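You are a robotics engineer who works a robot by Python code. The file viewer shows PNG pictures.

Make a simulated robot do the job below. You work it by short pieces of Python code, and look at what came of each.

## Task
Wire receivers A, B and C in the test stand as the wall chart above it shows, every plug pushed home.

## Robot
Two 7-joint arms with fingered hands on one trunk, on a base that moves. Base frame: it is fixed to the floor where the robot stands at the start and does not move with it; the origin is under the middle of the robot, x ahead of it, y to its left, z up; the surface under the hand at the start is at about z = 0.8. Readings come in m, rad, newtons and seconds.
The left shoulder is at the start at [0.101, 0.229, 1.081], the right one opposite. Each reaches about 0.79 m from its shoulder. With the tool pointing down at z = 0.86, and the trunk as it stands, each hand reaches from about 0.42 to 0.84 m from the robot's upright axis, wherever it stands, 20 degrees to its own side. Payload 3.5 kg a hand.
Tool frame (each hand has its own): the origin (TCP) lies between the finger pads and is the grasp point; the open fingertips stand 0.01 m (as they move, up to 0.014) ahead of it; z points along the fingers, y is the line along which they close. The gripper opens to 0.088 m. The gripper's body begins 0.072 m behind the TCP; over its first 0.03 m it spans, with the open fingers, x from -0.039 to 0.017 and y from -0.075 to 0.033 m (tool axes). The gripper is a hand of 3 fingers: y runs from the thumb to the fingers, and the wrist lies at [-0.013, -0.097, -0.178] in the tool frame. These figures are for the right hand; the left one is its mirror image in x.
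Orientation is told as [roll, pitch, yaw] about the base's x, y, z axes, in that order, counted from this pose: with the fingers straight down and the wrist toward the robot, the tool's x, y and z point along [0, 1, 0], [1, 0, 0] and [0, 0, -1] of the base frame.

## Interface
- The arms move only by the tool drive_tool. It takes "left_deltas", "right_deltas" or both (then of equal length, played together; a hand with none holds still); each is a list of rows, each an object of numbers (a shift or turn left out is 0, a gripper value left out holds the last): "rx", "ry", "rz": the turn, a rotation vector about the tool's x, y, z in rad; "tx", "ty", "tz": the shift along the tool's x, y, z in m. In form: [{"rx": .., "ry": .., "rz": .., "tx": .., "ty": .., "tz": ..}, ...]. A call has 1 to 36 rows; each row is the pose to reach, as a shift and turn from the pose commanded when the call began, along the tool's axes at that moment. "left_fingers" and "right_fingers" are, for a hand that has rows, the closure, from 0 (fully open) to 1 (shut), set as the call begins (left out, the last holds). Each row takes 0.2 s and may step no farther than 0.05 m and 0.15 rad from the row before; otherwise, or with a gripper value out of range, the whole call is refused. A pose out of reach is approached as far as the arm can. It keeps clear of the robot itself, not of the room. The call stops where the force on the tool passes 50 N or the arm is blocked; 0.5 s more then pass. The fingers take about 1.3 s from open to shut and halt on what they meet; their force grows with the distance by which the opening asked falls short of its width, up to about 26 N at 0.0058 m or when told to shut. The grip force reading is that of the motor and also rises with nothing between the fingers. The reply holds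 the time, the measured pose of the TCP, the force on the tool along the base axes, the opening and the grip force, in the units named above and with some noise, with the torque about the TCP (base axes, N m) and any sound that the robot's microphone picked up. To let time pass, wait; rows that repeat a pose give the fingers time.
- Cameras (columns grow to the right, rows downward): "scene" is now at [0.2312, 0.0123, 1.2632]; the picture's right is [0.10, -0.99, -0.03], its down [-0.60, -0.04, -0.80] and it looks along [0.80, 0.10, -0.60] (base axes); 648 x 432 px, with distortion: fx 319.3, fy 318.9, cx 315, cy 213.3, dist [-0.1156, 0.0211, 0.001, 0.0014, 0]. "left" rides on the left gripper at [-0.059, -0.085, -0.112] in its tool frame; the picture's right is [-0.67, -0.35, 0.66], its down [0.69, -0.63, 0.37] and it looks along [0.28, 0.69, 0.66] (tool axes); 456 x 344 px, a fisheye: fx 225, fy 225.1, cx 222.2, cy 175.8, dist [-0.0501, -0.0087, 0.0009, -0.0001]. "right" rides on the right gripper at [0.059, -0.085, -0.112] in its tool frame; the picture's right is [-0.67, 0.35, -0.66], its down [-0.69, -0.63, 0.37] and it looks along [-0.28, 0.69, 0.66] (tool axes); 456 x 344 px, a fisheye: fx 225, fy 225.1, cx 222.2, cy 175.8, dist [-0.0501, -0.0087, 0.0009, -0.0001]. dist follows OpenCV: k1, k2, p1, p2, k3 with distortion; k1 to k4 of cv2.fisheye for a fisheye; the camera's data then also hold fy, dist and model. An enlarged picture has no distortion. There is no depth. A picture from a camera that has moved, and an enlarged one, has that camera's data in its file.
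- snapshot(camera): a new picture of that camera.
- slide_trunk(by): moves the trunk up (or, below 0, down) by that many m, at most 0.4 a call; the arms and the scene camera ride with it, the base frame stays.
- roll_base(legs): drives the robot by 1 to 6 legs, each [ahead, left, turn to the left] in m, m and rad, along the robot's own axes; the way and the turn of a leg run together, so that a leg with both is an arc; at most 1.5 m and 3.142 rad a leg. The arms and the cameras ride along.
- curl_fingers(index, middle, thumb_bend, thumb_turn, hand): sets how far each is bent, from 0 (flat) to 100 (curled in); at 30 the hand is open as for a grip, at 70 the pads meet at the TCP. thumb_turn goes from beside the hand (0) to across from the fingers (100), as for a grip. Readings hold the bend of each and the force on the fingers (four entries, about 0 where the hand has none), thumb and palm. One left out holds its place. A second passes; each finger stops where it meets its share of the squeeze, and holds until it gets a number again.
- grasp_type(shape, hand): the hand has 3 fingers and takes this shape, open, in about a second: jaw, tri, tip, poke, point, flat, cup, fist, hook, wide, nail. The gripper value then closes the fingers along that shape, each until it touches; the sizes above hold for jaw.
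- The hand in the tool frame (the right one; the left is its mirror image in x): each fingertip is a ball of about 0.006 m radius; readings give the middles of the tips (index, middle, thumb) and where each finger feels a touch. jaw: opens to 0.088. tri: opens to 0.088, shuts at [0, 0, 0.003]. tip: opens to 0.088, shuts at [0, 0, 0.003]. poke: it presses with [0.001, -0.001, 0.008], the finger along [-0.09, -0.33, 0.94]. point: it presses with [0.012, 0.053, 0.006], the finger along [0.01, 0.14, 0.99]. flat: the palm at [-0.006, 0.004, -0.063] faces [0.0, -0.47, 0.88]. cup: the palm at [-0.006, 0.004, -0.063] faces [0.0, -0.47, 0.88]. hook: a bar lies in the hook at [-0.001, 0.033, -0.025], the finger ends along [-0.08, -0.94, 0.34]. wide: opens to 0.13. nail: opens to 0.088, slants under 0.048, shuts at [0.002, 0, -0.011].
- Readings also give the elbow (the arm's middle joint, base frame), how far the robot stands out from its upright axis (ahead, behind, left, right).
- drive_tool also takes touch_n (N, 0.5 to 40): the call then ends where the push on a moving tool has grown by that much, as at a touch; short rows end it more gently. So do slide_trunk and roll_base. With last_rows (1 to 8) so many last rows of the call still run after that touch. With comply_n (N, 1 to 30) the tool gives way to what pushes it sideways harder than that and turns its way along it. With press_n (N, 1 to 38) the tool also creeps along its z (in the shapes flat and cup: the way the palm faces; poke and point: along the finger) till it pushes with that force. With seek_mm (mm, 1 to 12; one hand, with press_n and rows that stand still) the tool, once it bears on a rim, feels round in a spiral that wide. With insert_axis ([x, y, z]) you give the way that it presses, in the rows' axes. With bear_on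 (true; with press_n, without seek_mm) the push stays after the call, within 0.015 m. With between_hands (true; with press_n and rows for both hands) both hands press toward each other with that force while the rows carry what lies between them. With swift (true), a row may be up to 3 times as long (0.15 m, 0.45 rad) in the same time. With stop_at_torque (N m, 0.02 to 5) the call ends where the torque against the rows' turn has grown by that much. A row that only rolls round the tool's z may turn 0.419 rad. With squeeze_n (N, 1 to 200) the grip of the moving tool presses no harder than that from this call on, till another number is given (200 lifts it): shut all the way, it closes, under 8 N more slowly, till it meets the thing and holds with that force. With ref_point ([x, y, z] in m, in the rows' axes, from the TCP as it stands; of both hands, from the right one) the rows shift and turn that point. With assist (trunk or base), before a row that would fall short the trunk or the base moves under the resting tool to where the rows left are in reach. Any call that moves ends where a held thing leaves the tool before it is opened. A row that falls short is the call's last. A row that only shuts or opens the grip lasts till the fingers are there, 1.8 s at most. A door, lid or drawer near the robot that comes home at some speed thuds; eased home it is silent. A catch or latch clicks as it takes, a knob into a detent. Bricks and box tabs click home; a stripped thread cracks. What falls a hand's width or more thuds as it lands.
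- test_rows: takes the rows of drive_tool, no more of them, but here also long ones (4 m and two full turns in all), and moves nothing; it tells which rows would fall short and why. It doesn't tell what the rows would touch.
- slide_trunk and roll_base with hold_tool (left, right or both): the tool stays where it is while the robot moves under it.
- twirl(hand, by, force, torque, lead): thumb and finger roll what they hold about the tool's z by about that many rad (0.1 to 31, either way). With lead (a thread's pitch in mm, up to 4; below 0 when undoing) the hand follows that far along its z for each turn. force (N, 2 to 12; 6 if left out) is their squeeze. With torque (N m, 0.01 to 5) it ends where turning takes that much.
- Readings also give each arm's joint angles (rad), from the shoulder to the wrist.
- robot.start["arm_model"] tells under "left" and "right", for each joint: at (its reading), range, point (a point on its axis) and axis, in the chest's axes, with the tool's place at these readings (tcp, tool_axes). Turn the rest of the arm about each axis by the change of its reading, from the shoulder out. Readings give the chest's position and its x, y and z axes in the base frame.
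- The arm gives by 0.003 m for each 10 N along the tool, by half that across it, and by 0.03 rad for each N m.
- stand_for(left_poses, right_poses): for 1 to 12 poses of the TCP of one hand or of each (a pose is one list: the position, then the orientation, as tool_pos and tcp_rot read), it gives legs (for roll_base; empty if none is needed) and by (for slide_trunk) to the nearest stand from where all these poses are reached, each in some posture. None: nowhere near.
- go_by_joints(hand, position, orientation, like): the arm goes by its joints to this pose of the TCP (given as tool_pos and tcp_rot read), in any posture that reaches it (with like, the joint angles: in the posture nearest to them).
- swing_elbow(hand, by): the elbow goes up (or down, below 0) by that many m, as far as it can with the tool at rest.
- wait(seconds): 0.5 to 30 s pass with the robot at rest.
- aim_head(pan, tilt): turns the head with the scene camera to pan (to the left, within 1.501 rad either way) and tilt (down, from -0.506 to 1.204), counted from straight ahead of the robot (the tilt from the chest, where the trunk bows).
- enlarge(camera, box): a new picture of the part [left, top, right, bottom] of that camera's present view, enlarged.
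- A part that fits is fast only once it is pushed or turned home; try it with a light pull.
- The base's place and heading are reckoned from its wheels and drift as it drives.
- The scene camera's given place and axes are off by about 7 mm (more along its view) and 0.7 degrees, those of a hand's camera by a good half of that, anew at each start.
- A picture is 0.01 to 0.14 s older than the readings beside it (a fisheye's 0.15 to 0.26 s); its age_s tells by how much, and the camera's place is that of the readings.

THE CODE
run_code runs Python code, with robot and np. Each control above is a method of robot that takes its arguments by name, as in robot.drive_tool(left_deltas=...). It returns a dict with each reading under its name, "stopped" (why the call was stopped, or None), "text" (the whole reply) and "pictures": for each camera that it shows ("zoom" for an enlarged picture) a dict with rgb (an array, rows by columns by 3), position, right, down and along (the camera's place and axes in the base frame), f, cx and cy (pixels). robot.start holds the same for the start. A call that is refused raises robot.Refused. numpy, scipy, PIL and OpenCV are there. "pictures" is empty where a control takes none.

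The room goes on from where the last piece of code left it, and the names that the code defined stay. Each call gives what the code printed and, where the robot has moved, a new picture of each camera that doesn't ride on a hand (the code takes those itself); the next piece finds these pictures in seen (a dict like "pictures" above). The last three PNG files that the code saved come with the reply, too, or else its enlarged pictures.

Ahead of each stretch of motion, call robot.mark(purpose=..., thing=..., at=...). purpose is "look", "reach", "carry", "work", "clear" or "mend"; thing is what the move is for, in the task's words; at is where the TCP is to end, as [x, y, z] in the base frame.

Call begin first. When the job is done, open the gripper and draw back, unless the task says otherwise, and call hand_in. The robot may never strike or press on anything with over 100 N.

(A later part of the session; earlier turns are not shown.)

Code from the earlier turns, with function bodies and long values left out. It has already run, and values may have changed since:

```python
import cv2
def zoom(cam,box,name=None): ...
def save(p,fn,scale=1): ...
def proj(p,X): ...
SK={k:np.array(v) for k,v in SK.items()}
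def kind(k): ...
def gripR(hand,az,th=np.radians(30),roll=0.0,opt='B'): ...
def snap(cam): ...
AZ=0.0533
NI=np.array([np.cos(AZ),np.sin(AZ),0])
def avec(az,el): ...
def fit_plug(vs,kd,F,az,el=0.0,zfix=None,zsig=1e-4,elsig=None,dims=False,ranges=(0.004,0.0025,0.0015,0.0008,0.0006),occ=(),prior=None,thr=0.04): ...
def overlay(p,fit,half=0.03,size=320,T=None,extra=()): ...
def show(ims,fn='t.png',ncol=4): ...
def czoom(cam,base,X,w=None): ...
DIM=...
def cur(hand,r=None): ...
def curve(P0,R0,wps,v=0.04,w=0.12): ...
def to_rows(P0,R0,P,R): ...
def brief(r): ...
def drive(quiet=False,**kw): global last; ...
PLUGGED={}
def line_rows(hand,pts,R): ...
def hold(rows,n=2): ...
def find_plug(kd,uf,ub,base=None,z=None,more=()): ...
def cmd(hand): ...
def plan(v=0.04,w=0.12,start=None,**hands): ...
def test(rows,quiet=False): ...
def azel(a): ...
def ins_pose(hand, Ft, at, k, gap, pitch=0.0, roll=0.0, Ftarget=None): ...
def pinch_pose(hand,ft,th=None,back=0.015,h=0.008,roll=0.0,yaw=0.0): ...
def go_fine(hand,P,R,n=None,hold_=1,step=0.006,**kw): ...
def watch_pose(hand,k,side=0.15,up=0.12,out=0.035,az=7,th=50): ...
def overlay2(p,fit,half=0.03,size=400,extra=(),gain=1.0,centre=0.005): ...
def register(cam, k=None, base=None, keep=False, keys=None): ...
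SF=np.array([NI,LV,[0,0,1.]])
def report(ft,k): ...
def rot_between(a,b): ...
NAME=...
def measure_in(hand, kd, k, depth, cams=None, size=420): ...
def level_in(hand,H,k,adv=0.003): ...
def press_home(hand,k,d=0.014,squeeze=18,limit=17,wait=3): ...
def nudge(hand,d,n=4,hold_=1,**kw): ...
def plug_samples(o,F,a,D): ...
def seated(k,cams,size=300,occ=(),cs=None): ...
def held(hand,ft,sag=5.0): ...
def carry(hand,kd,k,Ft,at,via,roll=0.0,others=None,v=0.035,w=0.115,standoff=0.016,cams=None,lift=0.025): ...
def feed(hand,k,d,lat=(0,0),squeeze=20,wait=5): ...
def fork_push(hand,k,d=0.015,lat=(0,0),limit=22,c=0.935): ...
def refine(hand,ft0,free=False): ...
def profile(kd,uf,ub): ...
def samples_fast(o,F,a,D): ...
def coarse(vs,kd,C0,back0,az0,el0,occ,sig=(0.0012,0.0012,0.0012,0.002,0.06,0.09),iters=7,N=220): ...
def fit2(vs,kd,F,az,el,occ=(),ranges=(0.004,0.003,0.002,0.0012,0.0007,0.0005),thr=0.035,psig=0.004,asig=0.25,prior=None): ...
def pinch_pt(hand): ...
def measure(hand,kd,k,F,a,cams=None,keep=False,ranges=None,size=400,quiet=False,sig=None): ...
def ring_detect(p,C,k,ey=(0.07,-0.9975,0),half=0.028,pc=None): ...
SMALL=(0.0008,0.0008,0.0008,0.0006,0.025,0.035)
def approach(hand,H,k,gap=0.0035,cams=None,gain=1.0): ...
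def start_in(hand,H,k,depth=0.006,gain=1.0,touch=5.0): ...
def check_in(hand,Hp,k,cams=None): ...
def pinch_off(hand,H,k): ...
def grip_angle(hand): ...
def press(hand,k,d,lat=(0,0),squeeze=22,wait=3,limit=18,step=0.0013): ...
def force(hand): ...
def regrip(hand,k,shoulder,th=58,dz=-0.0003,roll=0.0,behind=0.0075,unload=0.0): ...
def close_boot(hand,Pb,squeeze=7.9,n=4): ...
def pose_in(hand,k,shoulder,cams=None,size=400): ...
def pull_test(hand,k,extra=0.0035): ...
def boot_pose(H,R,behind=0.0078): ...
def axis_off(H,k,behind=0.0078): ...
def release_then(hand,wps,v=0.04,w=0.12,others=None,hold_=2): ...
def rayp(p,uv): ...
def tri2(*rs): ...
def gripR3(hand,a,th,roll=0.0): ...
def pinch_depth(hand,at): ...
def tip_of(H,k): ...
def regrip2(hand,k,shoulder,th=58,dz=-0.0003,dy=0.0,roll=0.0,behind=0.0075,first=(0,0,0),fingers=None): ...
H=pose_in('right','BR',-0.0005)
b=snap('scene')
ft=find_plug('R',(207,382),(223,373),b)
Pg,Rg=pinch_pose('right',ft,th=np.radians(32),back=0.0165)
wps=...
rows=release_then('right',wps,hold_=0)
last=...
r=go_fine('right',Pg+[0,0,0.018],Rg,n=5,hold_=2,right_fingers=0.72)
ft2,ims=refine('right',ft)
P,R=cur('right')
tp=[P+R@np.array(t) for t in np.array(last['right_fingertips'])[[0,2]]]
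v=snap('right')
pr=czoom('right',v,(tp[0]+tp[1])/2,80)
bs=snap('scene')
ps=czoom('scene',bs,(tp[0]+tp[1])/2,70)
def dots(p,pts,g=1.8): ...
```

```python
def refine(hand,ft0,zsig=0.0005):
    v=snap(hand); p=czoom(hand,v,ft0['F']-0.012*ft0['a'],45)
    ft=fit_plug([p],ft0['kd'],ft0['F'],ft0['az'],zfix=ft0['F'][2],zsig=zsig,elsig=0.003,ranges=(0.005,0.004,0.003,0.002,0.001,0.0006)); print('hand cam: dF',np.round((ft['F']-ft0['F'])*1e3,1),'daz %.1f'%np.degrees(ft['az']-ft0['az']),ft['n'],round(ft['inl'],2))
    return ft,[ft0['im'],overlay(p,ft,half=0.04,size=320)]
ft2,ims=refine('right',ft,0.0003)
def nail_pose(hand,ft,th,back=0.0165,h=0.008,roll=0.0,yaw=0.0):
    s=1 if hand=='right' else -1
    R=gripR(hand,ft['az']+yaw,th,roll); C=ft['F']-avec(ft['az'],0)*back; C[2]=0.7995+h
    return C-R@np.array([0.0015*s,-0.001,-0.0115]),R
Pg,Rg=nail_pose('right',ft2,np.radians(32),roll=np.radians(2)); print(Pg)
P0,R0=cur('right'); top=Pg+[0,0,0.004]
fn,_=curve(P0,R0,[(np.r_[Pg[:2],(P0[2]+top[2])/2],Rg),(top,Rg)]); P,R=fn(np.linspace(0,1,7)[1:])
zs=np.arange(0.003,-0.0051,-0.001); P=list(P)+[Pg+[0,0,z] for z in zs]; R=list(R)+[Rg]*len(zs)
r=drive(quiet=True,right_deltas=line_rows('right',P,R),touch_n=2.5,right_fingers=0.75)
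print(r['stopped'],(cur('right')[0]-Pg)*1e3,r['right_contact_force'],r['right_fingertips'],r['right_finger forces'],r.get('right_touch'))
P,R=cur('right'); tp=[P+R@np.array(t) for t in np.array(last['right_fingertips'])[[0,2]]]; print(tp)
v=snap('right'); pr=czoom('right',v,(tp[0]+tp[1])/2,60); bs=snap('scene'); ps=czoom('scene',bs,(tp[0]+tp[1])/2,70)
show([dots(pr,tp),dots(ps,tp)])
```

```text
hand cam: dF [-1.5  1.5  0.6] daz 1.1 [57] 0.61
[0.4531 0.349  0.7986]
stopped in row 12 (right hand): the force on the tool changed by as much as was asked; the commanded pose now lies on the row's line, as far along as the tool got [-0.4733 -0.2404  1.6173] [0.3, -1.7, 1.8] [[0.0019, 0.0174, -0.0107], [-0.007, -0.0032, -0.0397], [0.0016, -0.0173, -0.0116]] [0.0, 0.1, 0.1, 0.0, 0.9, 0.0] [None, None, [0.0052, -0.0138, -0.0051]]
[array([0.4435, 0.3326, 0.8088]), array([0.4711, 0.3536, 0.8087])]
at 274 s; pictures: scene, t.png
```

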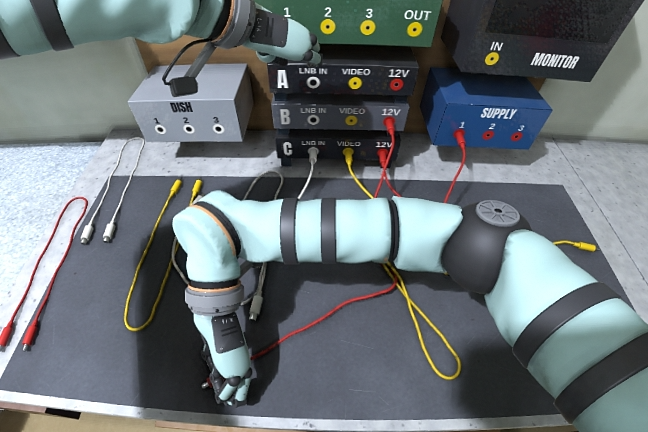

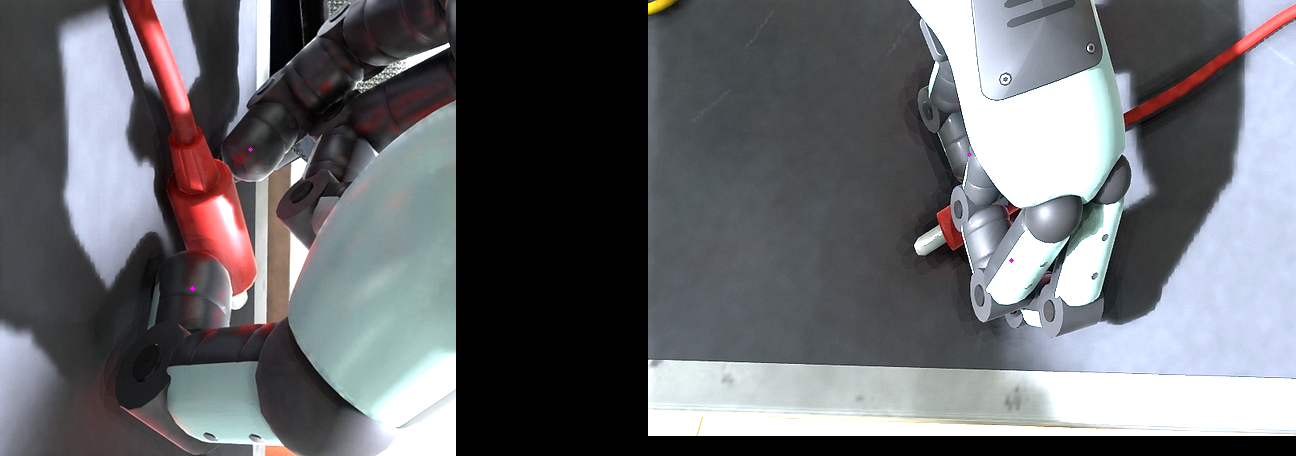

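```python
P0,R0=cur('right'); dn=(R0.T@np.array([0,0,-1.])).tolist()
r=drive(quiet=True,right_deltas=[dict(tx=0.0)]*6,right_fingers=1.0,squeeze_n=5,press_n=3,insert_axis=dn)
print(r['stopped'],(cur('right')[0]-P0)*1e3,r['right_contact_force'],r['right_fingertips'],r['right_finger forces'],r.get('right_touch'),r['right_width'],r['time'])
P,R=cur('right'); tp=[P+R@np.array(t) for t in np.array(last['right_fingertips'])[[0,2]]]; print(tp)
v=snap('right'); pr=czoom('right',v,(tp[0]+tp[1])/2,60); bs=snap('scene'); ps=czoom('scene',bs,(tp[0]+tp[1])/2,70)
show([dots(pr,tp),dots(ps,tp)])
```

```text
None [-0.3  0.9 -1.4] [-0.6, -1.6, 2.3] [[0.0035, 0.0073, -0.01], [-0.0071, -0.0026, -0.0485], [0.0015, -0.0126, -0.0117]] [6.3, 0.1, 0.0, 0.0, 4.4, 0.1] [[0.0028, 0.004, -0.0081], None, [0.0021, -0.0088, -0.0102]] 0.0066 276.4
[array([0.4517, 0.3388, 0.8056]), array([0.467 , 0.3516, 0.8076])]
at 276 s; pictures: scene, t.png
```

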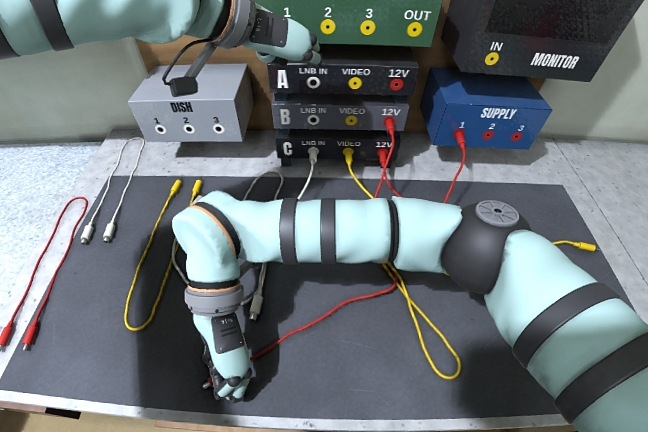

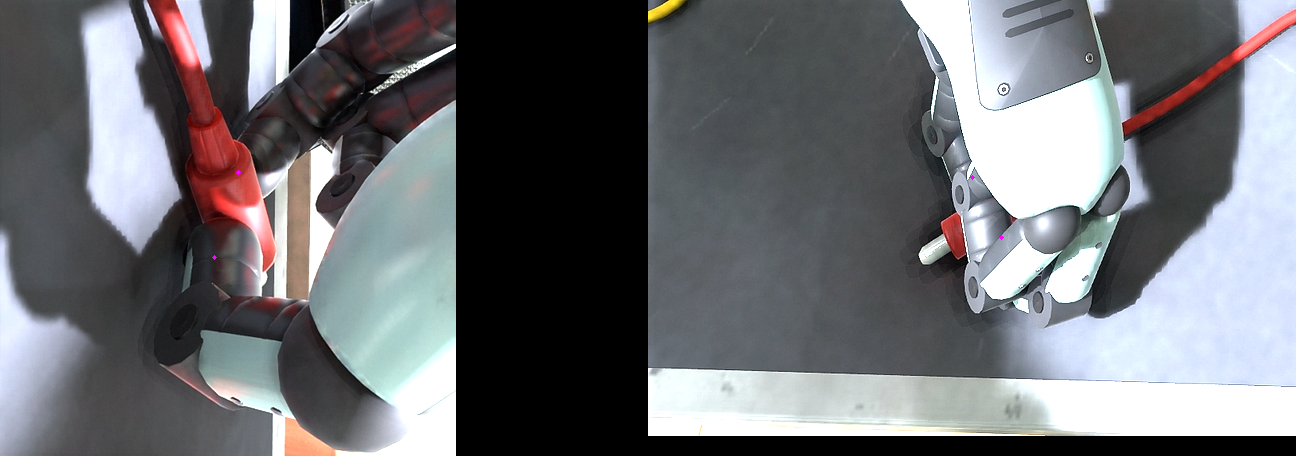

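```python
P0,R0=cur('right'); at0=R0.T@ft2['a']; Ft0=R0.T@(ft2['F']-P0)
robot.mark(purpose='carry',thing='red plug for SUPPLY 2',at=(P0+[0,0,0.024]).tolist())
r=drive(quiet=True,right_deltas=line_rows('right',[P0+[0,0,z] for z in (0.004,0.011,0.019,0.024,0.024)],R0))
print(r['stopped'],r['right_contact_force'],r['right_fingertips'],r['right_finger forces'],r.get('right_touch'),r['right_width'],pinch_depth('right',at0))
P,R=cur('right'); tp=[P+R@np.array(t) for t in np.array(last['right_fingertips'])[[0,2]]]; print(tp)
v=snap('right'); pr=czoom('right',v,(tp[0]+tp[1])/2,50); bs=snap('scene'); ps=czoom('scene',bs,(tp[0]+tp[1])/2,60)
Hh=fit2([pr,ps],'R',P+R@Ft0,ft2['az'],0.0,ranges=(0.003,0.002,0.0012,0.0007),psig=0.002,asig=0.1)
print('tool F',R.T@(Hh['F']-P),'a',R.T@Hh['a'],Ft0,at0,Hh['n'])
show([dots(pr,tp),overlay2(pr,Hh,size=440,gain=1.6),overlay2(ps,Hh,size=440,gain=1.6)])
```

```text
None [-0.3, 0.6, -0.6] [[0.003, 0.008, -0.01], [-0.0069, -0.0031, -0.0447], [0.0015, -0.0126, -0.0117]] [3.3, 0.0, 0.0, 0.1, 3.1, 0.1] [[0.0019, 0.0044, -0.0103], None, [0.0017, -0.0089, -0.0107]] 0.0063 [-13.0, 14.0]
[array([0.4506, 0.3399, 0.829 ]), array([0.4667, 0.3528, 0.8307])]
tool F [-0.0088 -0.0006 -0.0033] a [-0.8613  0.0379  0.5066] [-0.0112 -0.0013 -0.0025] [-0.8477  0.0001  0.5305] [45, 32]
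at 278 s; pictures: scene, t.png
```

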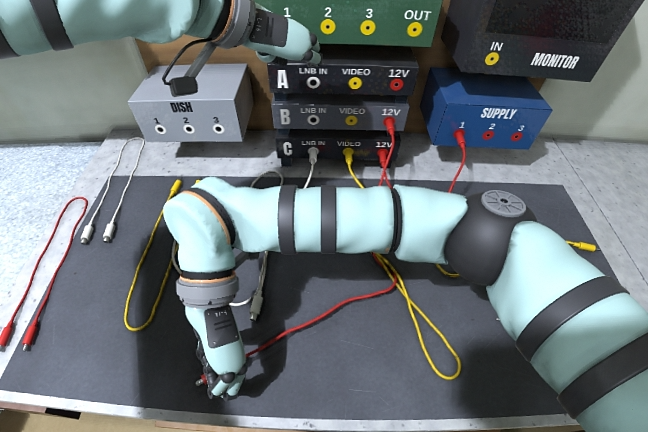

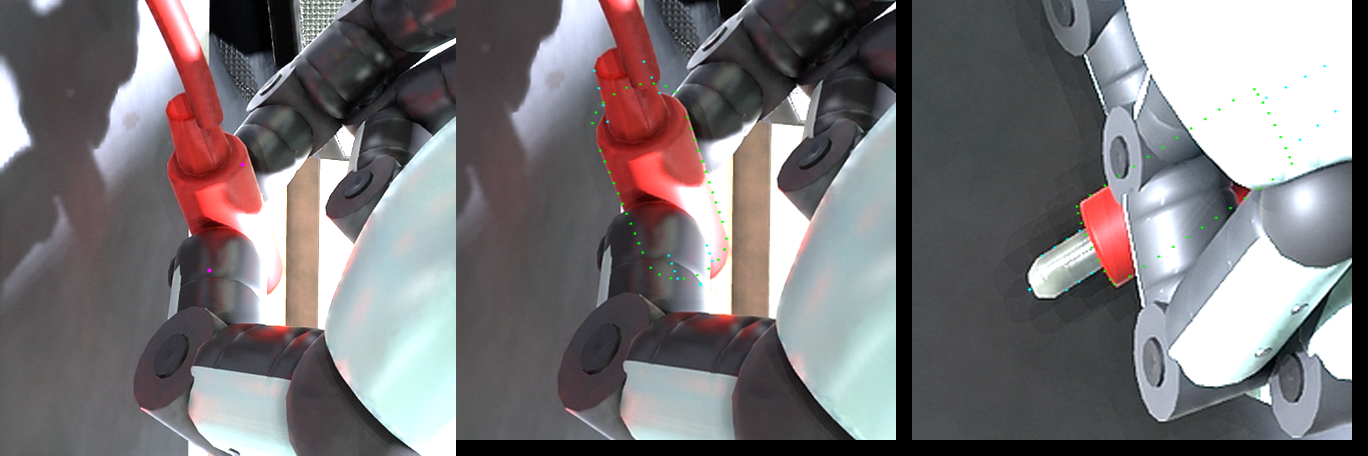

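```python
def pinch_c(hand):
    tp=np.array(last[hand+'_fingertips']); return (tp[0]+tp[2])/2
def pinch_pt(hand):
    P,R=cur(hand); return P+R@pinch_c(hand)
def hand_occ(hand,P,R):
    s=1 if hand=='right' else -1; tp=np.array(last[hand+'_fingertips']); T=lambda v:P+R@np.array(v)
    if last[hand+'_shape']=='nail':
        return [(T(tp[2]),T(tp[2]+[0.001*s,-0.024,-0.006]),0.0085),(T(tp[0]),T(tp[0]+[0,0.018,-0.016]),0.0072),(T(tp[2]+[0.001*s,-0.022,-0.004]),T(tp[2]+[0.003*s,-0.026,-0.04]),0.0095)]
    return [(T(tp[2]),T(tp[2]+[0.004*s,-0.016,-0.03]),0.0088),(T(tp[0]),T(tp[0]+[0,0.012,-0.025]),0.0066),(T(tp[1]),T(tp[1]+[0,0.012,-0.025]),0.0066)]
def held(hand,ft,sag=5.0,back=None):
    P0,R0=cur(hand); at=R0.T@ft['a']; Ft=R0.T@(ft['F']-P0); C=pinch_c(hand); back=back or (Ft-C)@at
    th=np.arctan2(at[2],abs(at[0]))-np.radians(sag); at=np.array([np.sign(at[0])*np.cos(th),0,np.sin(th)])
    print('pinch %.1f mm behind the shoulder, tilt %.0f'%(back*1e3,np.degrees(th)))
    return C+back*at,at
def carry(hand,kd,k,Ft,at,via,roll=0.0,others=None,v=0.035,w=0.115,standoff=0.012,cams=None,lift=0.025,dry=False,**kw):
    P0,R0=cmd(hand)
    Pi,Ri=ins_pose(hand,Ft,at,k,DIM[kd]['Lp']+standoff,roll=roll)
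    wps=([(P0+[0,0,lift],R0)] if lift else [])+list(via)+[(Pi-NI*0.018+[0,0,0.004],Ri),(Pi,Ri)]
    rows=hold(plan(v=v,w=w,**{hand:wps},**(others or {})),2)
    if not test(rows,quiet=not dry) or dry: return None
    robot.mark(purpose='carry',thing='%s plug for %s'%({'Y':'yellow','R':'red','W':'white'}[kd],NAME[k]),at=Pi.tolist())
    r=drive(**rows,**kw); print(r[hand+'_fingertips'],r[hand+'_finger forces'])
    if r['stopped']: return None
    P1,R1=cur(hand)
    H=measure(hand,kd,k,P1+R1@Ft,R1@at,cams=cams,keep=True,ranges=(0.005,0.004,0.003,0.002,0.0012,0.0007,0.0005))
    print('depth angles',pinch_depth(hand,R1.T@H['a'])); return H
Ft,at=held('right',Hh,sag=4,back=0.0145)
th=np.radians(30)
via=[(np.array([0.50,0.25,0.875]),gripR('right',np.radians(100),th)),(np.array([0.60,0.06,0.895]),gripR('right',np.radians(55),th)),(np.array([0.73,-0.05,0.90]),gripR('right',np.radians(15),th))]
Pw,Rw=watch_pose('left','P2',side=0.16,up=0.13); print(Pw)
P1,R1=cur('left')
H=carry('right','R','P2',Ft,at,via,lift=0,others={'left':[((P1+Pw)/2+[-0.01,0,0],Rw),(Pw,Rw)]},dry=True)
```

```text
pinch 14.5 mm behind the shoulder, tilt 26
[0.8237 0.0979 1.0301]
{'right_deltas': 25, 'left_deltas': 25} every row is in reach
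at 278 s; pictures: scene
```

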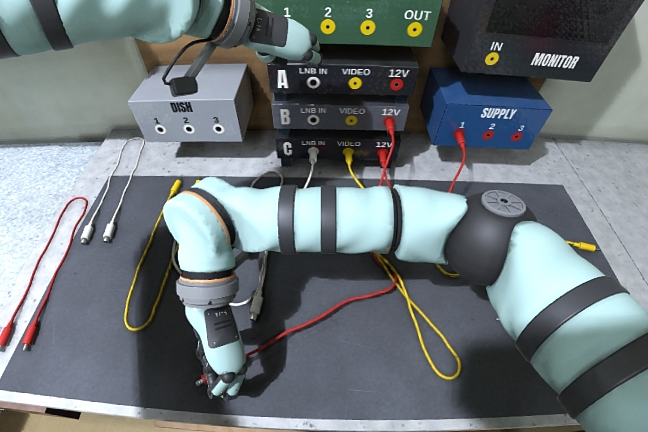

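```python
H=carry('right','R','P2',Ft,at,via,lift=0,others={'left':[((P1+Pw)/2+[-0.01,0,0],Rw),(Pw,Rw)]},squeeze_n=6.5,right_fingers=1.0)
if H: show(H['ims'])
```

```text
t=283.6 stopped=None
 L P[0.8243, 0.099, 1.0301] rot[0.871, -0.003, -1.635] F[0.5, 0.7, 1.1] w=0.0282 g=0.0 q[2.25, 0.55, -1.72, 1.31, 1.73, -0.47, -0.41] el[0.54, 0.44, 1.2]
 R P[0.8396, -0.06, 0.8924] rot[-0.465, 0.003, 1.628] F[0.2, -0.1, -0.5] w=0.0048 g=2.8 q[1.26, 1.18, -0.74, 1.3, -1.6, 1.33, 1.3] el[0.5, -0.25, 1.03]
 left_mean force: [-0.01, -0.07, 0.12] | right_mean force: [0.09, -0.46, -0.24] | right_touch: [[0.0034, 0.0028, -0.0099], -, [0.0024, -0.0075, -0.0102]] | left joints allow a turn about the tool's z of: [1.047, 0.0] | right joints allow a turn about the tool's z of: [1.222, -2.269]
[[0.0034, 0.0067, -0.0095], [-0.007, -0.003, -0.046], [0.0018, -0.0126, -0.0104]] [3.5, 0.0, 0.0, 0.1, 3.3, 0.0]
left[P2 AR SO BV AV] d=[-1.2  0.4  0.4] res=0.3 right[P3 AR SO BV AV BL] d=[-0.4 -0.9 -0.2] res=0.6
shoulder [-22.11  -1.65  -0.38] tip [-12.61  -1.67  -0.55] yaw,pitch [-0.1 -1.1] [29, 46] 0.95 sd [0.11 0.07 0.05] [0.2 0.1]
depth angles [-5.0, 5.0]
at 284 s; pictures: scene, t.png
```

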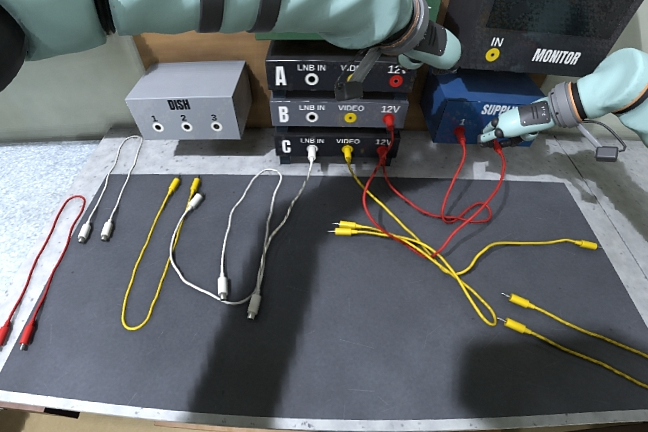

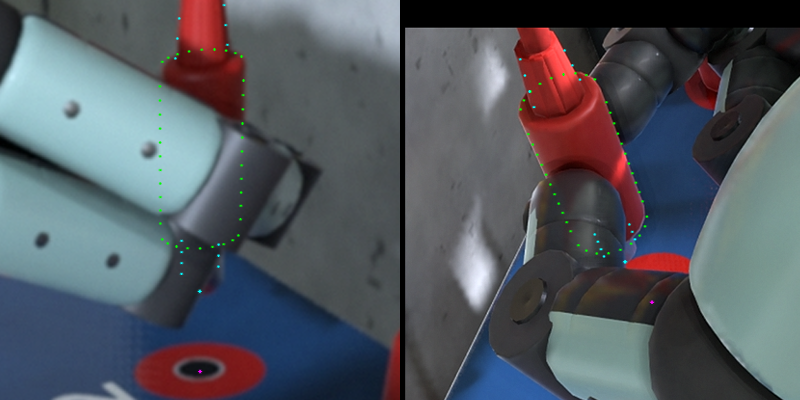

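```python
def hand_caps(hand):
    s=1 if hand=='right' else -1; tp=np.array(last[hand+'_fingertips']); m=np.array([s,1,1.])
    if last[hand+'_shape']=='nail':
        d_i=tp[0]+m*[0,0.016,-0.009]; p_i=d_i+m*[0.001,0.012,-0.026]; d_t=tp[2]+m*[0.001,-0.021,-0.005]
        d_m=tp[1]+m*[-0.002,0.014,0.012]; p_m=d_m+m*[-0.001,0.024,-0.010]
        return [(tp[2],d_t,0.0082),(tp[0],d_i,0.0072),(d_i,p_i,0.008),(d_t,d_t+m*[0.002,-0.002,-0.035],0.0095),(tp[1],d_m,0.0075),(d_m,p_m,0.0085)]
    return [(tp[2],tp[2]+m*[0.004,-0.016,-0.03],0.0088),(tp[0],tp[0]+[0,0.012,-0.025],0.0066)]
def hand_occ(hand,P,R): return [(P+R@a,P+R@b,r) for a,b,r in hand_caps(hand)]
def draw_caps(p,hand,g=1.5):
    im=np.ascontiguousarray(np.clip(p['rgb']*g,0,255).astype(np.uint8)); P,R=cur(hand)
    for a,b,r in hand_occ(hand,P,R):
        for X in (a,b):
            u=proj(p,X)[0]; cv2.circle(im,(int(u[0]),int(u[1])),int(r*p['f']/np.linalg.norm(X-p['position'])),(255,0,255),1)
        u=proj(p,np.array([a,b])).astype(int); cv2.line(im,tuple(u[0].tolist()),tuple(u[1].tolist()),(255,255,0),1)
    return im
cs={c:register(c,'P2') for c in ('left','right','scene')}; X=pinch_pt('right')+[0,0,0.008]
show([draw_caps(cs['left'](X,40),'right'),draw_caps(cs['right'](X,90),'right'),draw_caps(cs['scene'](X),'right')]); print([c.info for c in cs.values()], cs['left'].base['position'])
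```

```text
['left[P2 AR SO BV AV] d=[-1.2  0.4  0.4] res=0.3', 'right[P3 AR SO BV AV BL] d=[-0.4 -0.9 -0.2] res=0.6', 'scene[MI AR BV BL] d=[0.1 0.2 0.2] res=0.1'] [0.7075 0.1896 1.0572]
at 284 s; pictures: t.png
```

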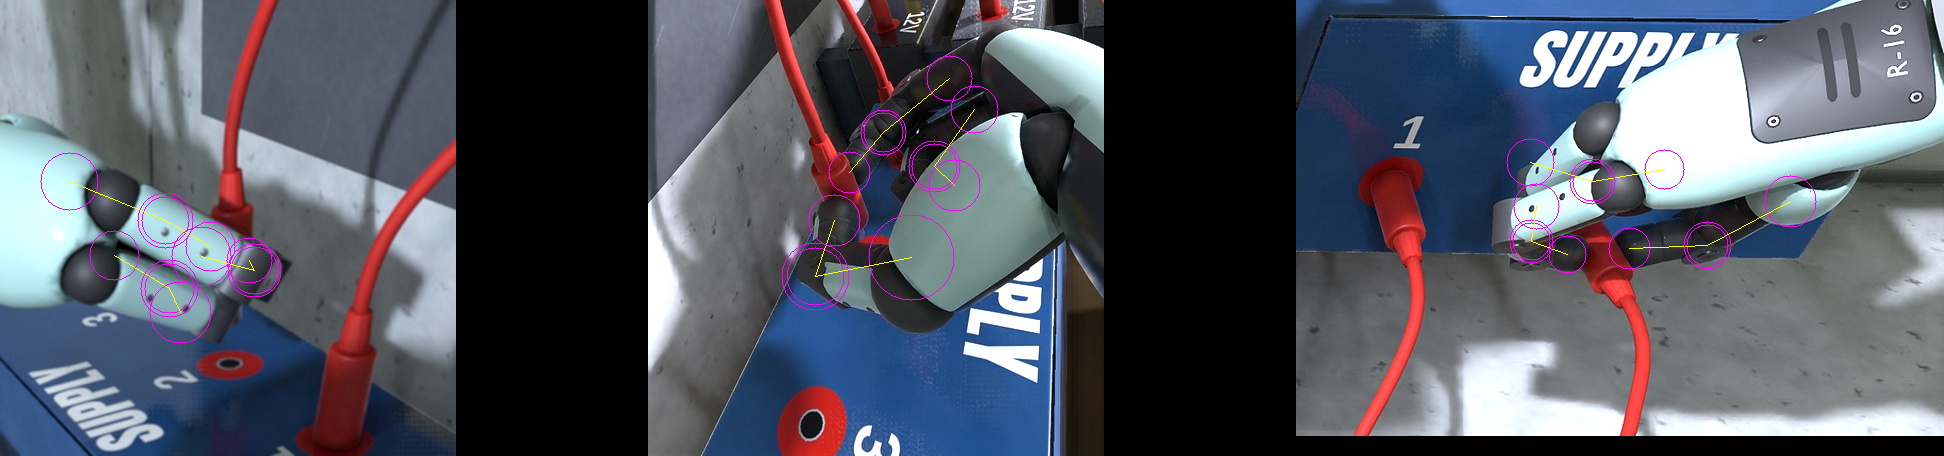

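```python
vl,vr,vsn=cs['left'](X,40),cs['right'](X,90),cs['scene'](X); P,R=cur('right')
def tt(*a):
    Xw,e=tri2(*[rayp(p,u) for p,u in a]); return np.round(R.T@(Xw-P),4),np.round(np.array(e)*1e3,1),np.round(SF@(Xw-SK['P2'])*1e3,1)
print('iPIP',tt((vl,(238,260)),(vsn,(213,223))))
print('iMCP',tt((vl,(113,196)),(vsn,(321,188))))
print('mMCP',tt((vl,(92,277)),(vsn,(301,128))))
print('iDIP',tt((vr,(237,131)),(vsn,(228,255))))
print('tIP',tt((vr,(165,272)),(vsn,(409,243))))
show([cv2.resize(np.clip(v_['rgb']*1.7,0,255).astype(np.uint8),None,fx=1.5,fy=1.5,interpolation=cv2.INTER_CUBIC) for v_ in (vl,vsn)])
```

```text
iPIP (array([ 0.0065,  0.0394, -0.0373]), array([0.1, 0.1]), array([-50.3,  40.9,  22.7]))
iMCP (array([ 0.0105,  0.0257, -0.0689]), array([0., 0.]), array([-68. ,  27.1,  49.1]))
mMCP (array([-0.0083,  0.0289, -0.0683]), array([0.2, 0.2]), array([-50.9,  30.5,  57. ]))
iDIP (array([ 0.005 ,  0.024 , -0.0175]), array([2.3, 2.3]), array([-40. ,  25.4,   5.7]))
tIP (array([ 0.0028, -0.0327, -0.0151]), array([1., 1.]), array([-36.7, -31.3,   4.6]))
at 284 s; pictures: t.png
```

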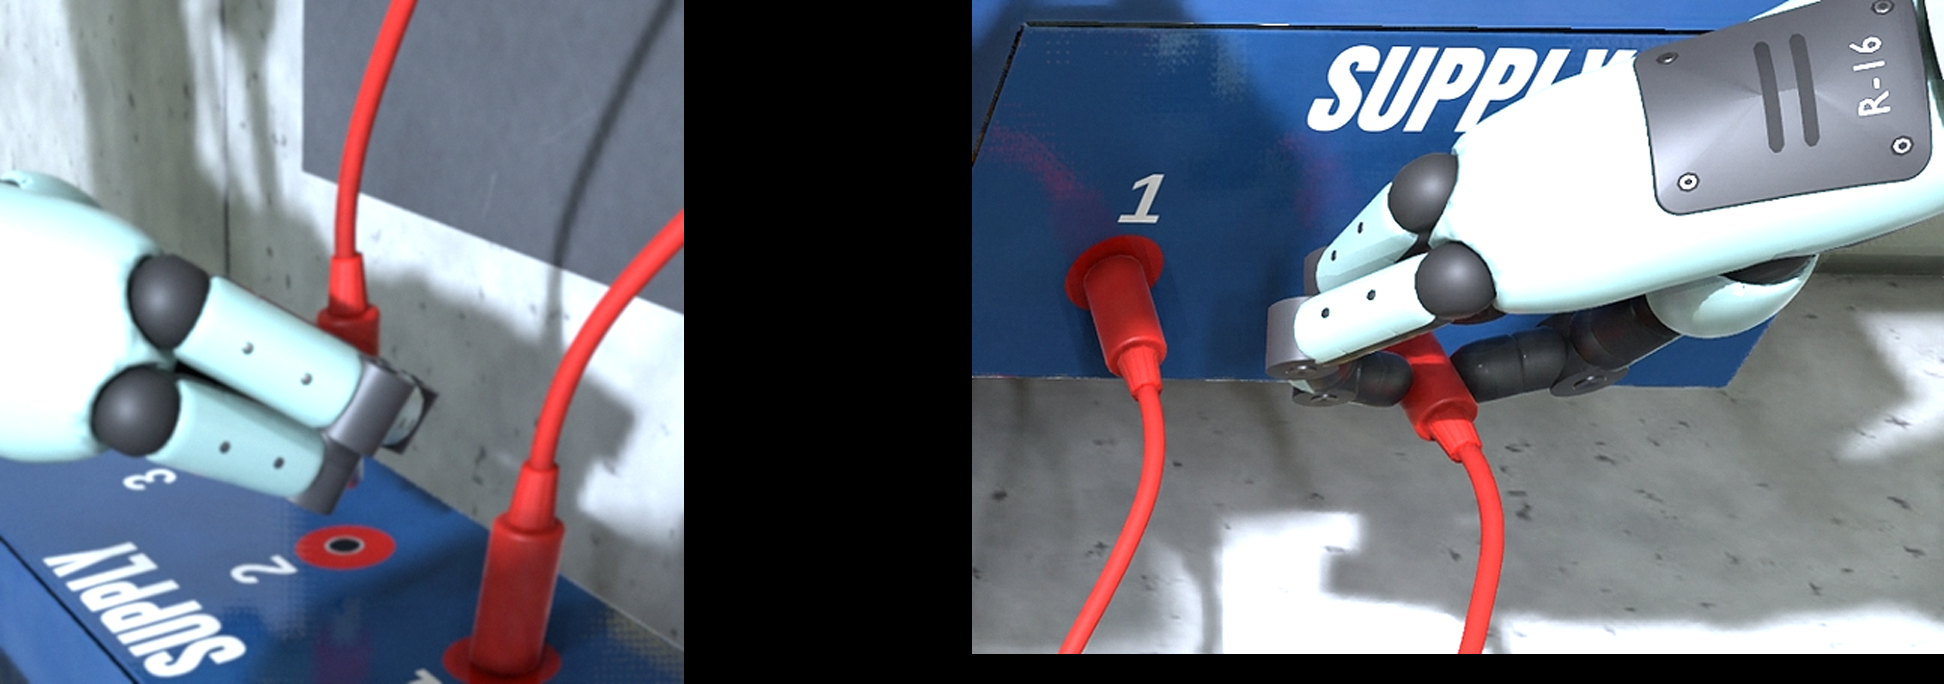

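```python
def hand_caps(hand):
    s=1 if hand=='right' else -1; tp=np.array(last[hand+'_fingertips']); m=np.array([s,1,1.])
    d_m=tp[1]+m*[-0.002,0.017,0.013]; p_m=m*[-0.011,0.039,-0.036]; mid=[(tp[1],d_m,0.0075),(d_m,p_m,0.0085),(p_m,m*[-0.008,0.029,-0.068],0.009)]
    if last[hand+'_shape']=='nail':
        d_i=tp[0]+m*[0.001,0.018,-0.007]; p_i=m*[0.006,0.038,-0.036]; d_t=tp[2]+m*[0.001,-0.021,-0.005]
        return [(tp[2],d_t,0.0075),(tp[0],d_i,0.007),(d_i,p_i,0.0085),(p_i,m*[0.0105,0.0257,-0.069],0.009),(d_t,d_t+m*[0.002,-0.002,-0.035],0.0095)]+mid
    return [(tp[2],tp[2]+m*[0.004,-0.016,-0.03],0.0088),(tp[0],tp[0]+[0,0.012,-0.025],0.0066)]
def measure(hand,kd,k,F,a,cams=None,keep=False,ranges=None,size=400,quiet=True,sig=None):
    cams=cams or CAMSEL; cs=[register(c,k,keep=keep) for c in cams]
    if not quiet: print(' '.join(c.info for c in cs))
    vs=[c(F,45 if n==hand else None) for c,n in zip(cs,cams)]; P,R=cur(hand); occ=hand_occ(hand,P,R)
    back=(F-pinch_pt(hand))@a
    F,a=coarse(vs,kd,F-a*back,back,*azel(a),occ,**({'sig':sig} if sig else {}))
    H=fit2(vs,kd,F,*azel(a),occ=occ,ranges=(0.0012,0.0008,0.0005)); report(H,k)
    H['ims']=[overlay2(v,H,size=size,extra=[SK[k]],gain=1.0 if kd=='W' else 1.3) for v in vs]; H['vs']=vs
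    return H
CAMSEL=['left','right','scene']
H=measure('right','R','P2',H['F'],H['a'],sig=SMALL); ims=H['ims']
if sum(H['n'])>50:
    H=approach('right',H,'P2',gap=0.003,gain=0.7); ims=ims+H['ims']
show(ims,ncol=3)
```

```text
shoulder [-22.01  -0.93  -0.85] tip [-12.51  -0.74  -1.17] yaw,pitch [ 1.1 -1.9] [20, 45, 36] 0.96 sd [0.1  0.08 0.05] [0.2 0.2]
approach err [-1.4  0.6 -1.5] None [ 1.27  1.16 -0.74  1.27 -1.61  1.31  1.31] [3.5, 0.0, 0.1, 0.1, 3.3, 0.0]
shoulder [-12.37   1.07  -1.08] tip [-2.87  1.05 -1.14] yaw,pitch [-0.1 -0.4] [18, 43, 34] 0.96 sd [0.12 0.07 0.05] [0.2 0.2]
at 285 s; pictures: scene, t.png
```

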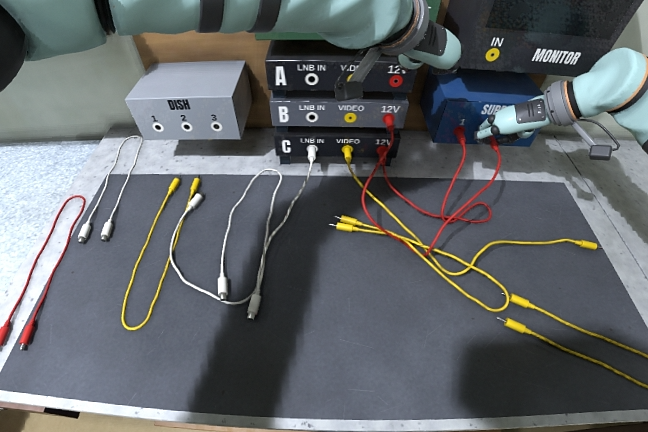

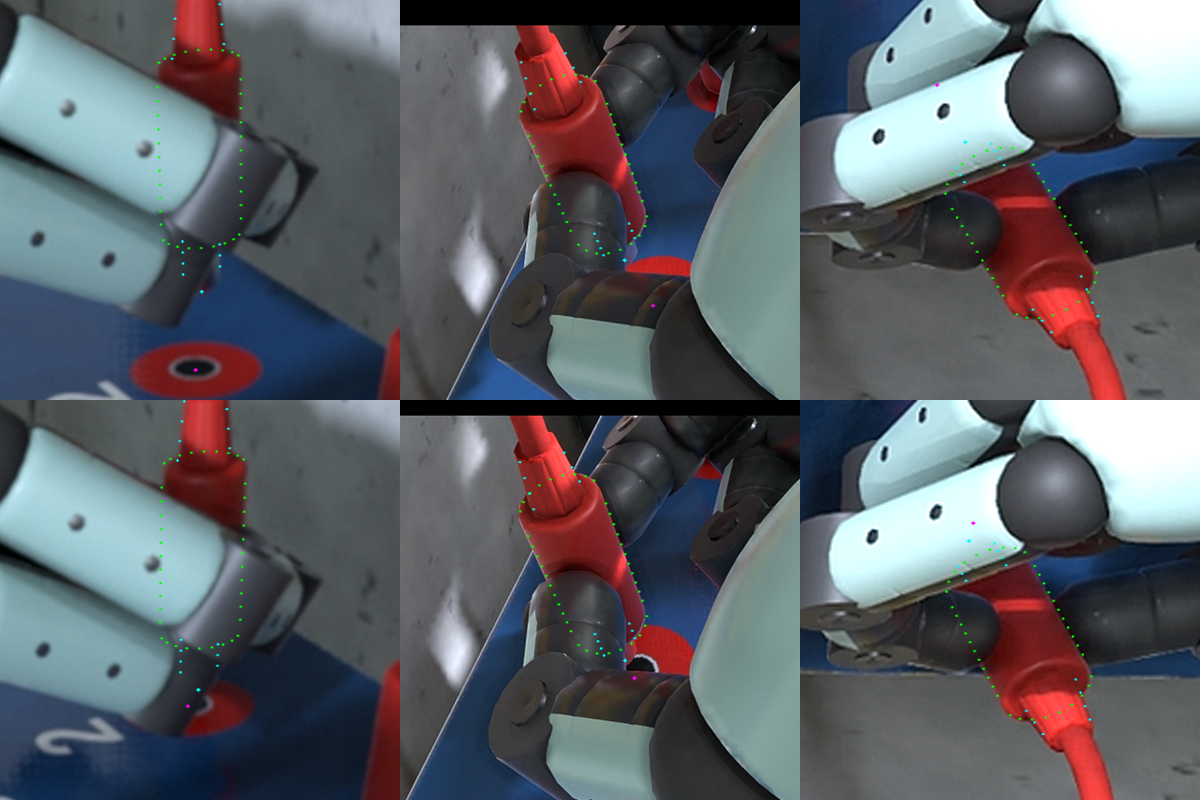

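```python
Hp=start_in('right',H,'P2',depth=0.006)
H=check_in('right',Hp,'P2'); print(pinch_depth('right',cur('right')[1].T@H['a']),last['right_fingertips']); show(H['ims'])
```

```text
start_in moved [ 7.  -0.2  2.1] wanted [ 8.9 -1.1  1. ] None F [-4.  1.  0.] [7.6, 0.0, 0.1, 0.1, 6.5, 0.1] None
shoulder [-7.06  0.4   0.41] tip [2.44 0.29 0.54] yaw,pitch [-0.7  0.8] [23, 42, 39] 0.92 sd [0.09 0.06 0.05] [0.2 0.1]
[12.0, 12.0] [[0.003, 0.0078, -0.0094], [-0.0075, -0.0016, -0.0488], [0.0034, -0.0121, -0.0108]]
at 287 s; pictures: scene, t.png
```

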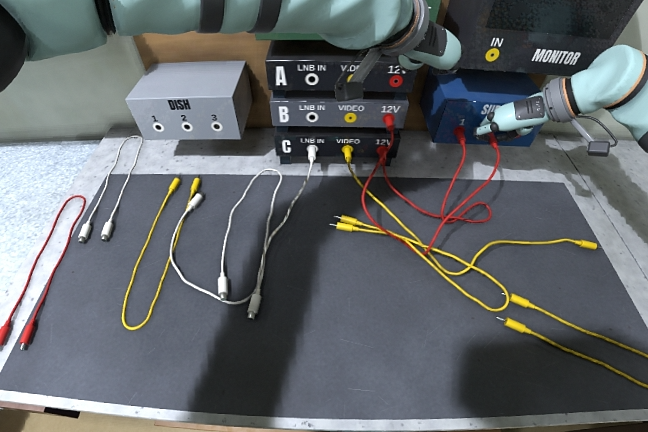

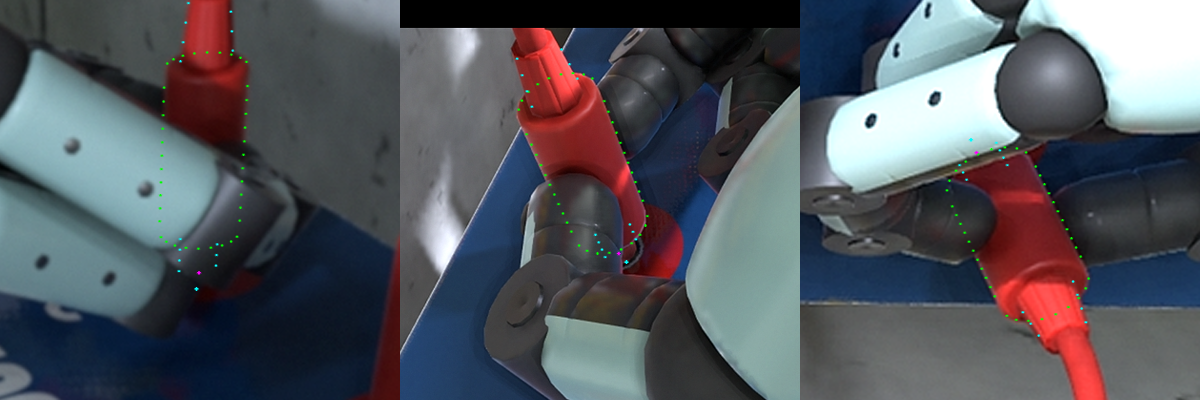

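```python
s=feed('right','P2',0.0055,lat=(-0.0004,-0.0008),squeeze=16,wait=2)
def pose_in(hand,k,shoulder,cams=None,size=400):
    kd=kind(k); cams=cams or CAMSEL; cs=[register(c,k) for c in cams]; F=SK[k]+NI*shoulder
    vs=[c(F-NI*0.01,45 if n==hand else None) for c,n in zip(cs,cams)]; P,R=cur(hand); occ=hand_occ(hand,P,R)
    F,a=coarse(vs,kd,F+NI*0.006,-0.006,AZ,0.02,occ,sig=(0.0015,0.0004,0.0004,0.0001,0.06,0.06),iters=6,N=160)
    def prior(x):
        a=avec(x[3],x[4]); s=((SK[k]-x[:3])@NI)/(a@NI)+0.002; return (SF@(x[:3]+a*s-SK[k]))[1:]/0.0005
    H=fit2(vs,kd,F,*azel(a),occ=occ,ranges=(0.0012,0.0008,0.0005),prior=prior); report(H,k)
    H['ims']=[overlay2(v,H,size=size,centre=0.012,gain=1.0 if kd=='W' else 1.3) for v in vs]
    print('  pinch %.1f behind shoulder; depth angles'%((H['F']-pinch_pt(hand))@H['a']*1e3),pinch_depth(hand,R.T@H['a'])); return H
H=pose_in('right','P2',-0.0045); show(H['ims'])
```

```text
feed moved [ 3.4 -1.5 -1.5] | None | F [-10.7   2.4  -1.1] g 15.5 [16.9, 0.0, 0.1, 0.1, 15.7, 0.1] [[0.0038, 0.0071, -0.01], [-0.0075, -0.0016, -0.0488], [0.0034, -0.0121, -0.0108]] [[0.0009, 0.0044, -0.0065], None, [0.0017, -0.0076, -0.0083]] []
shoulder [-4.37 -0.02 -0.02] tip [5.12 0.17 0.45] yaw,pitch [1.2 2.8] [25, 41, 39] 0.85 sd [0.09 0.06 0.05] [0.2 0.2]
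  pinch 12.5 behind shoulder; depth angles [36.0, 19.0]
at 289 s; pictures: scene, t.png
```

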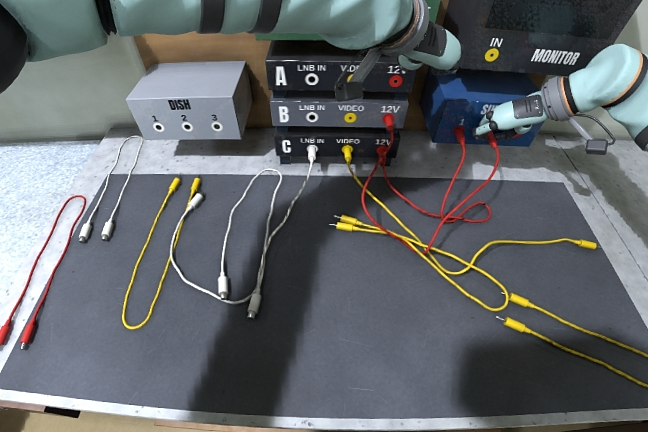

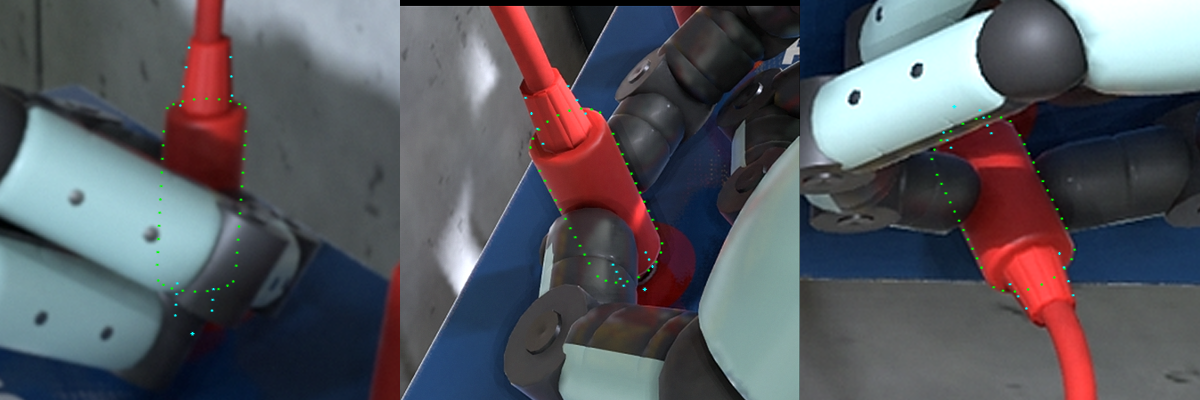

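```python
s=press('right','P2',0.0055,lat=(0.0002,0.0006),squeeze=24,wait=1,limit=12)
H=pose_in('right','P2',-0.001 if s else -0.004); print(last.get('right_touch')); show(H['ims'])
```

```text
press moved [4.6 1.2 0.7] | None | F [-17.7   2.4  -4. ] [25.2, 2.9, 0.0, 0.1, 22.8, 0.0] [[0.0023, 0.007, -0.0102], [-0.0075, -0.0016, -0.0488], [0.0041, -0.0117, -0.0108]] [3.4, 1.7] snap
shoulder [-0.04  0.75  0.22] tip [9.46 1.04 0.2 ] yaw,pitch [ 1.7 -0.1] [27, 37, 41] 0.9 sd [0.09 0.08 0.06] [0.2 0.2]
  pinch 12.0 behind shoulder; depth angles [48.0, 26.0]
[[0.0008, 0.004, -0.0056], [-0.0143, 0.0198, -0.023], [0.0024, -0.0082, -0.008]]
at 291 s; pictures: scene, t.png
```

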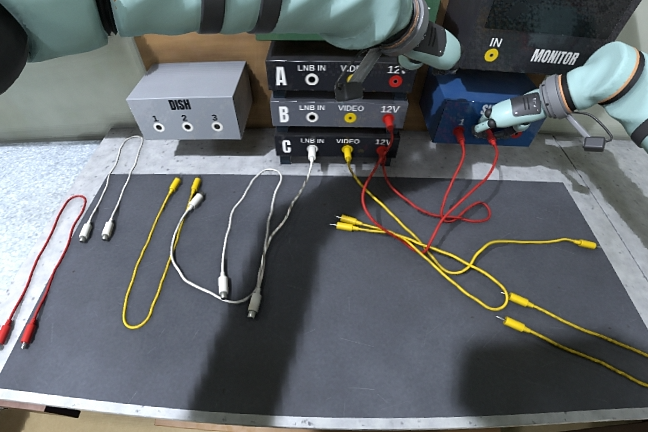

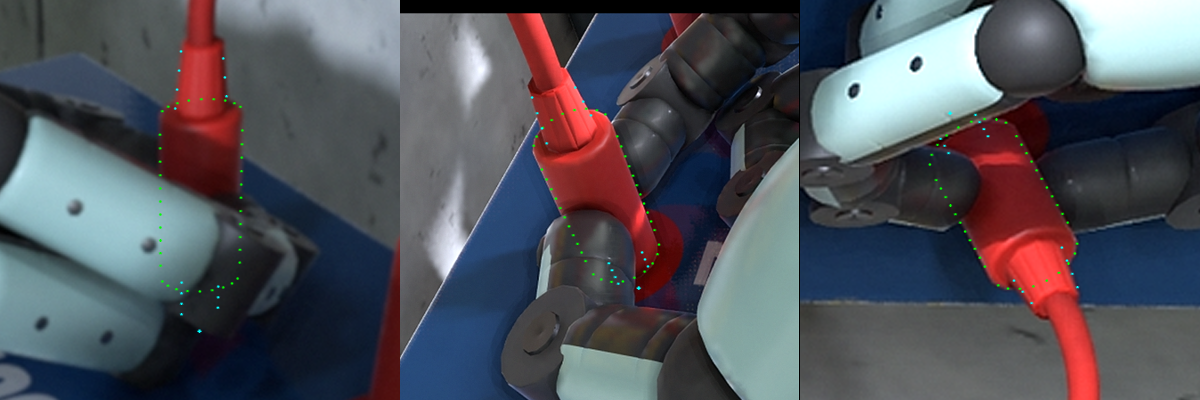

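```python
def pull_test(hand,k,extra=0.0022):
    Pc,Rc=cmd(hand); P0,R0=cur(hand); pre=(Pc-P0)@NI; lat=(P0-Pc)-NI*((P0-Pc)@NI); f0=force(hand)[0]
    d=max(pre,0)+abs(f0)*0.00012+extra; n=max(3,int(np.ceil(d/0.0022))); pts=[Pc+(lat-NI*d)*(i+1)/n for i in range(n)]
    robot.mark(purpose='work',thing='light pull on the plug in '+NAME[k],at=pts[-1].tolist())
    r=drive(quiet=True,**{hand+'_deltas':to_rows(Pc,Rc,pts+[pts[-1]]*2,[Rc]*(n+2))})
    print('pull: pre %.1f cmd %.1f moved'%(pre*1e3,d*1e3),np.round(SF@(cur(hand)[0]-P0)*1e3,1),'F',np.round(force(hand),1),r[hand+'_finger forces'],r.get('heard'))
pull_test('right','P2',extra=0.0012)
H=pose_in('right','P2',-0.0005); show(H['ims']); PLUGGED['P2']='R2b'
p1=zoom('scene',[320,190,540,337]); save(p1,'a.png',2)
```

```text
pull: pre 4.3 cmd 7.6 moved [-1.4  0.1 -0.6] F [3.5 0.8 0.1] [21.0, 0.0, 0.1, 0.0, 21.0, 0.0] None
shoulder [-0.32  0.56  0.27] tip [9.18 0.72 0.53] yaw,pitch [0.9 1.6] [24, 40, 36] 0.87 sd [0.09 0.08 0.06] [0.2 0.2]
  pinch 12.2 behind shoulder; depth angles [33.0, 36.0]
at 292 s; pictures: scene, t.png, a.png
```

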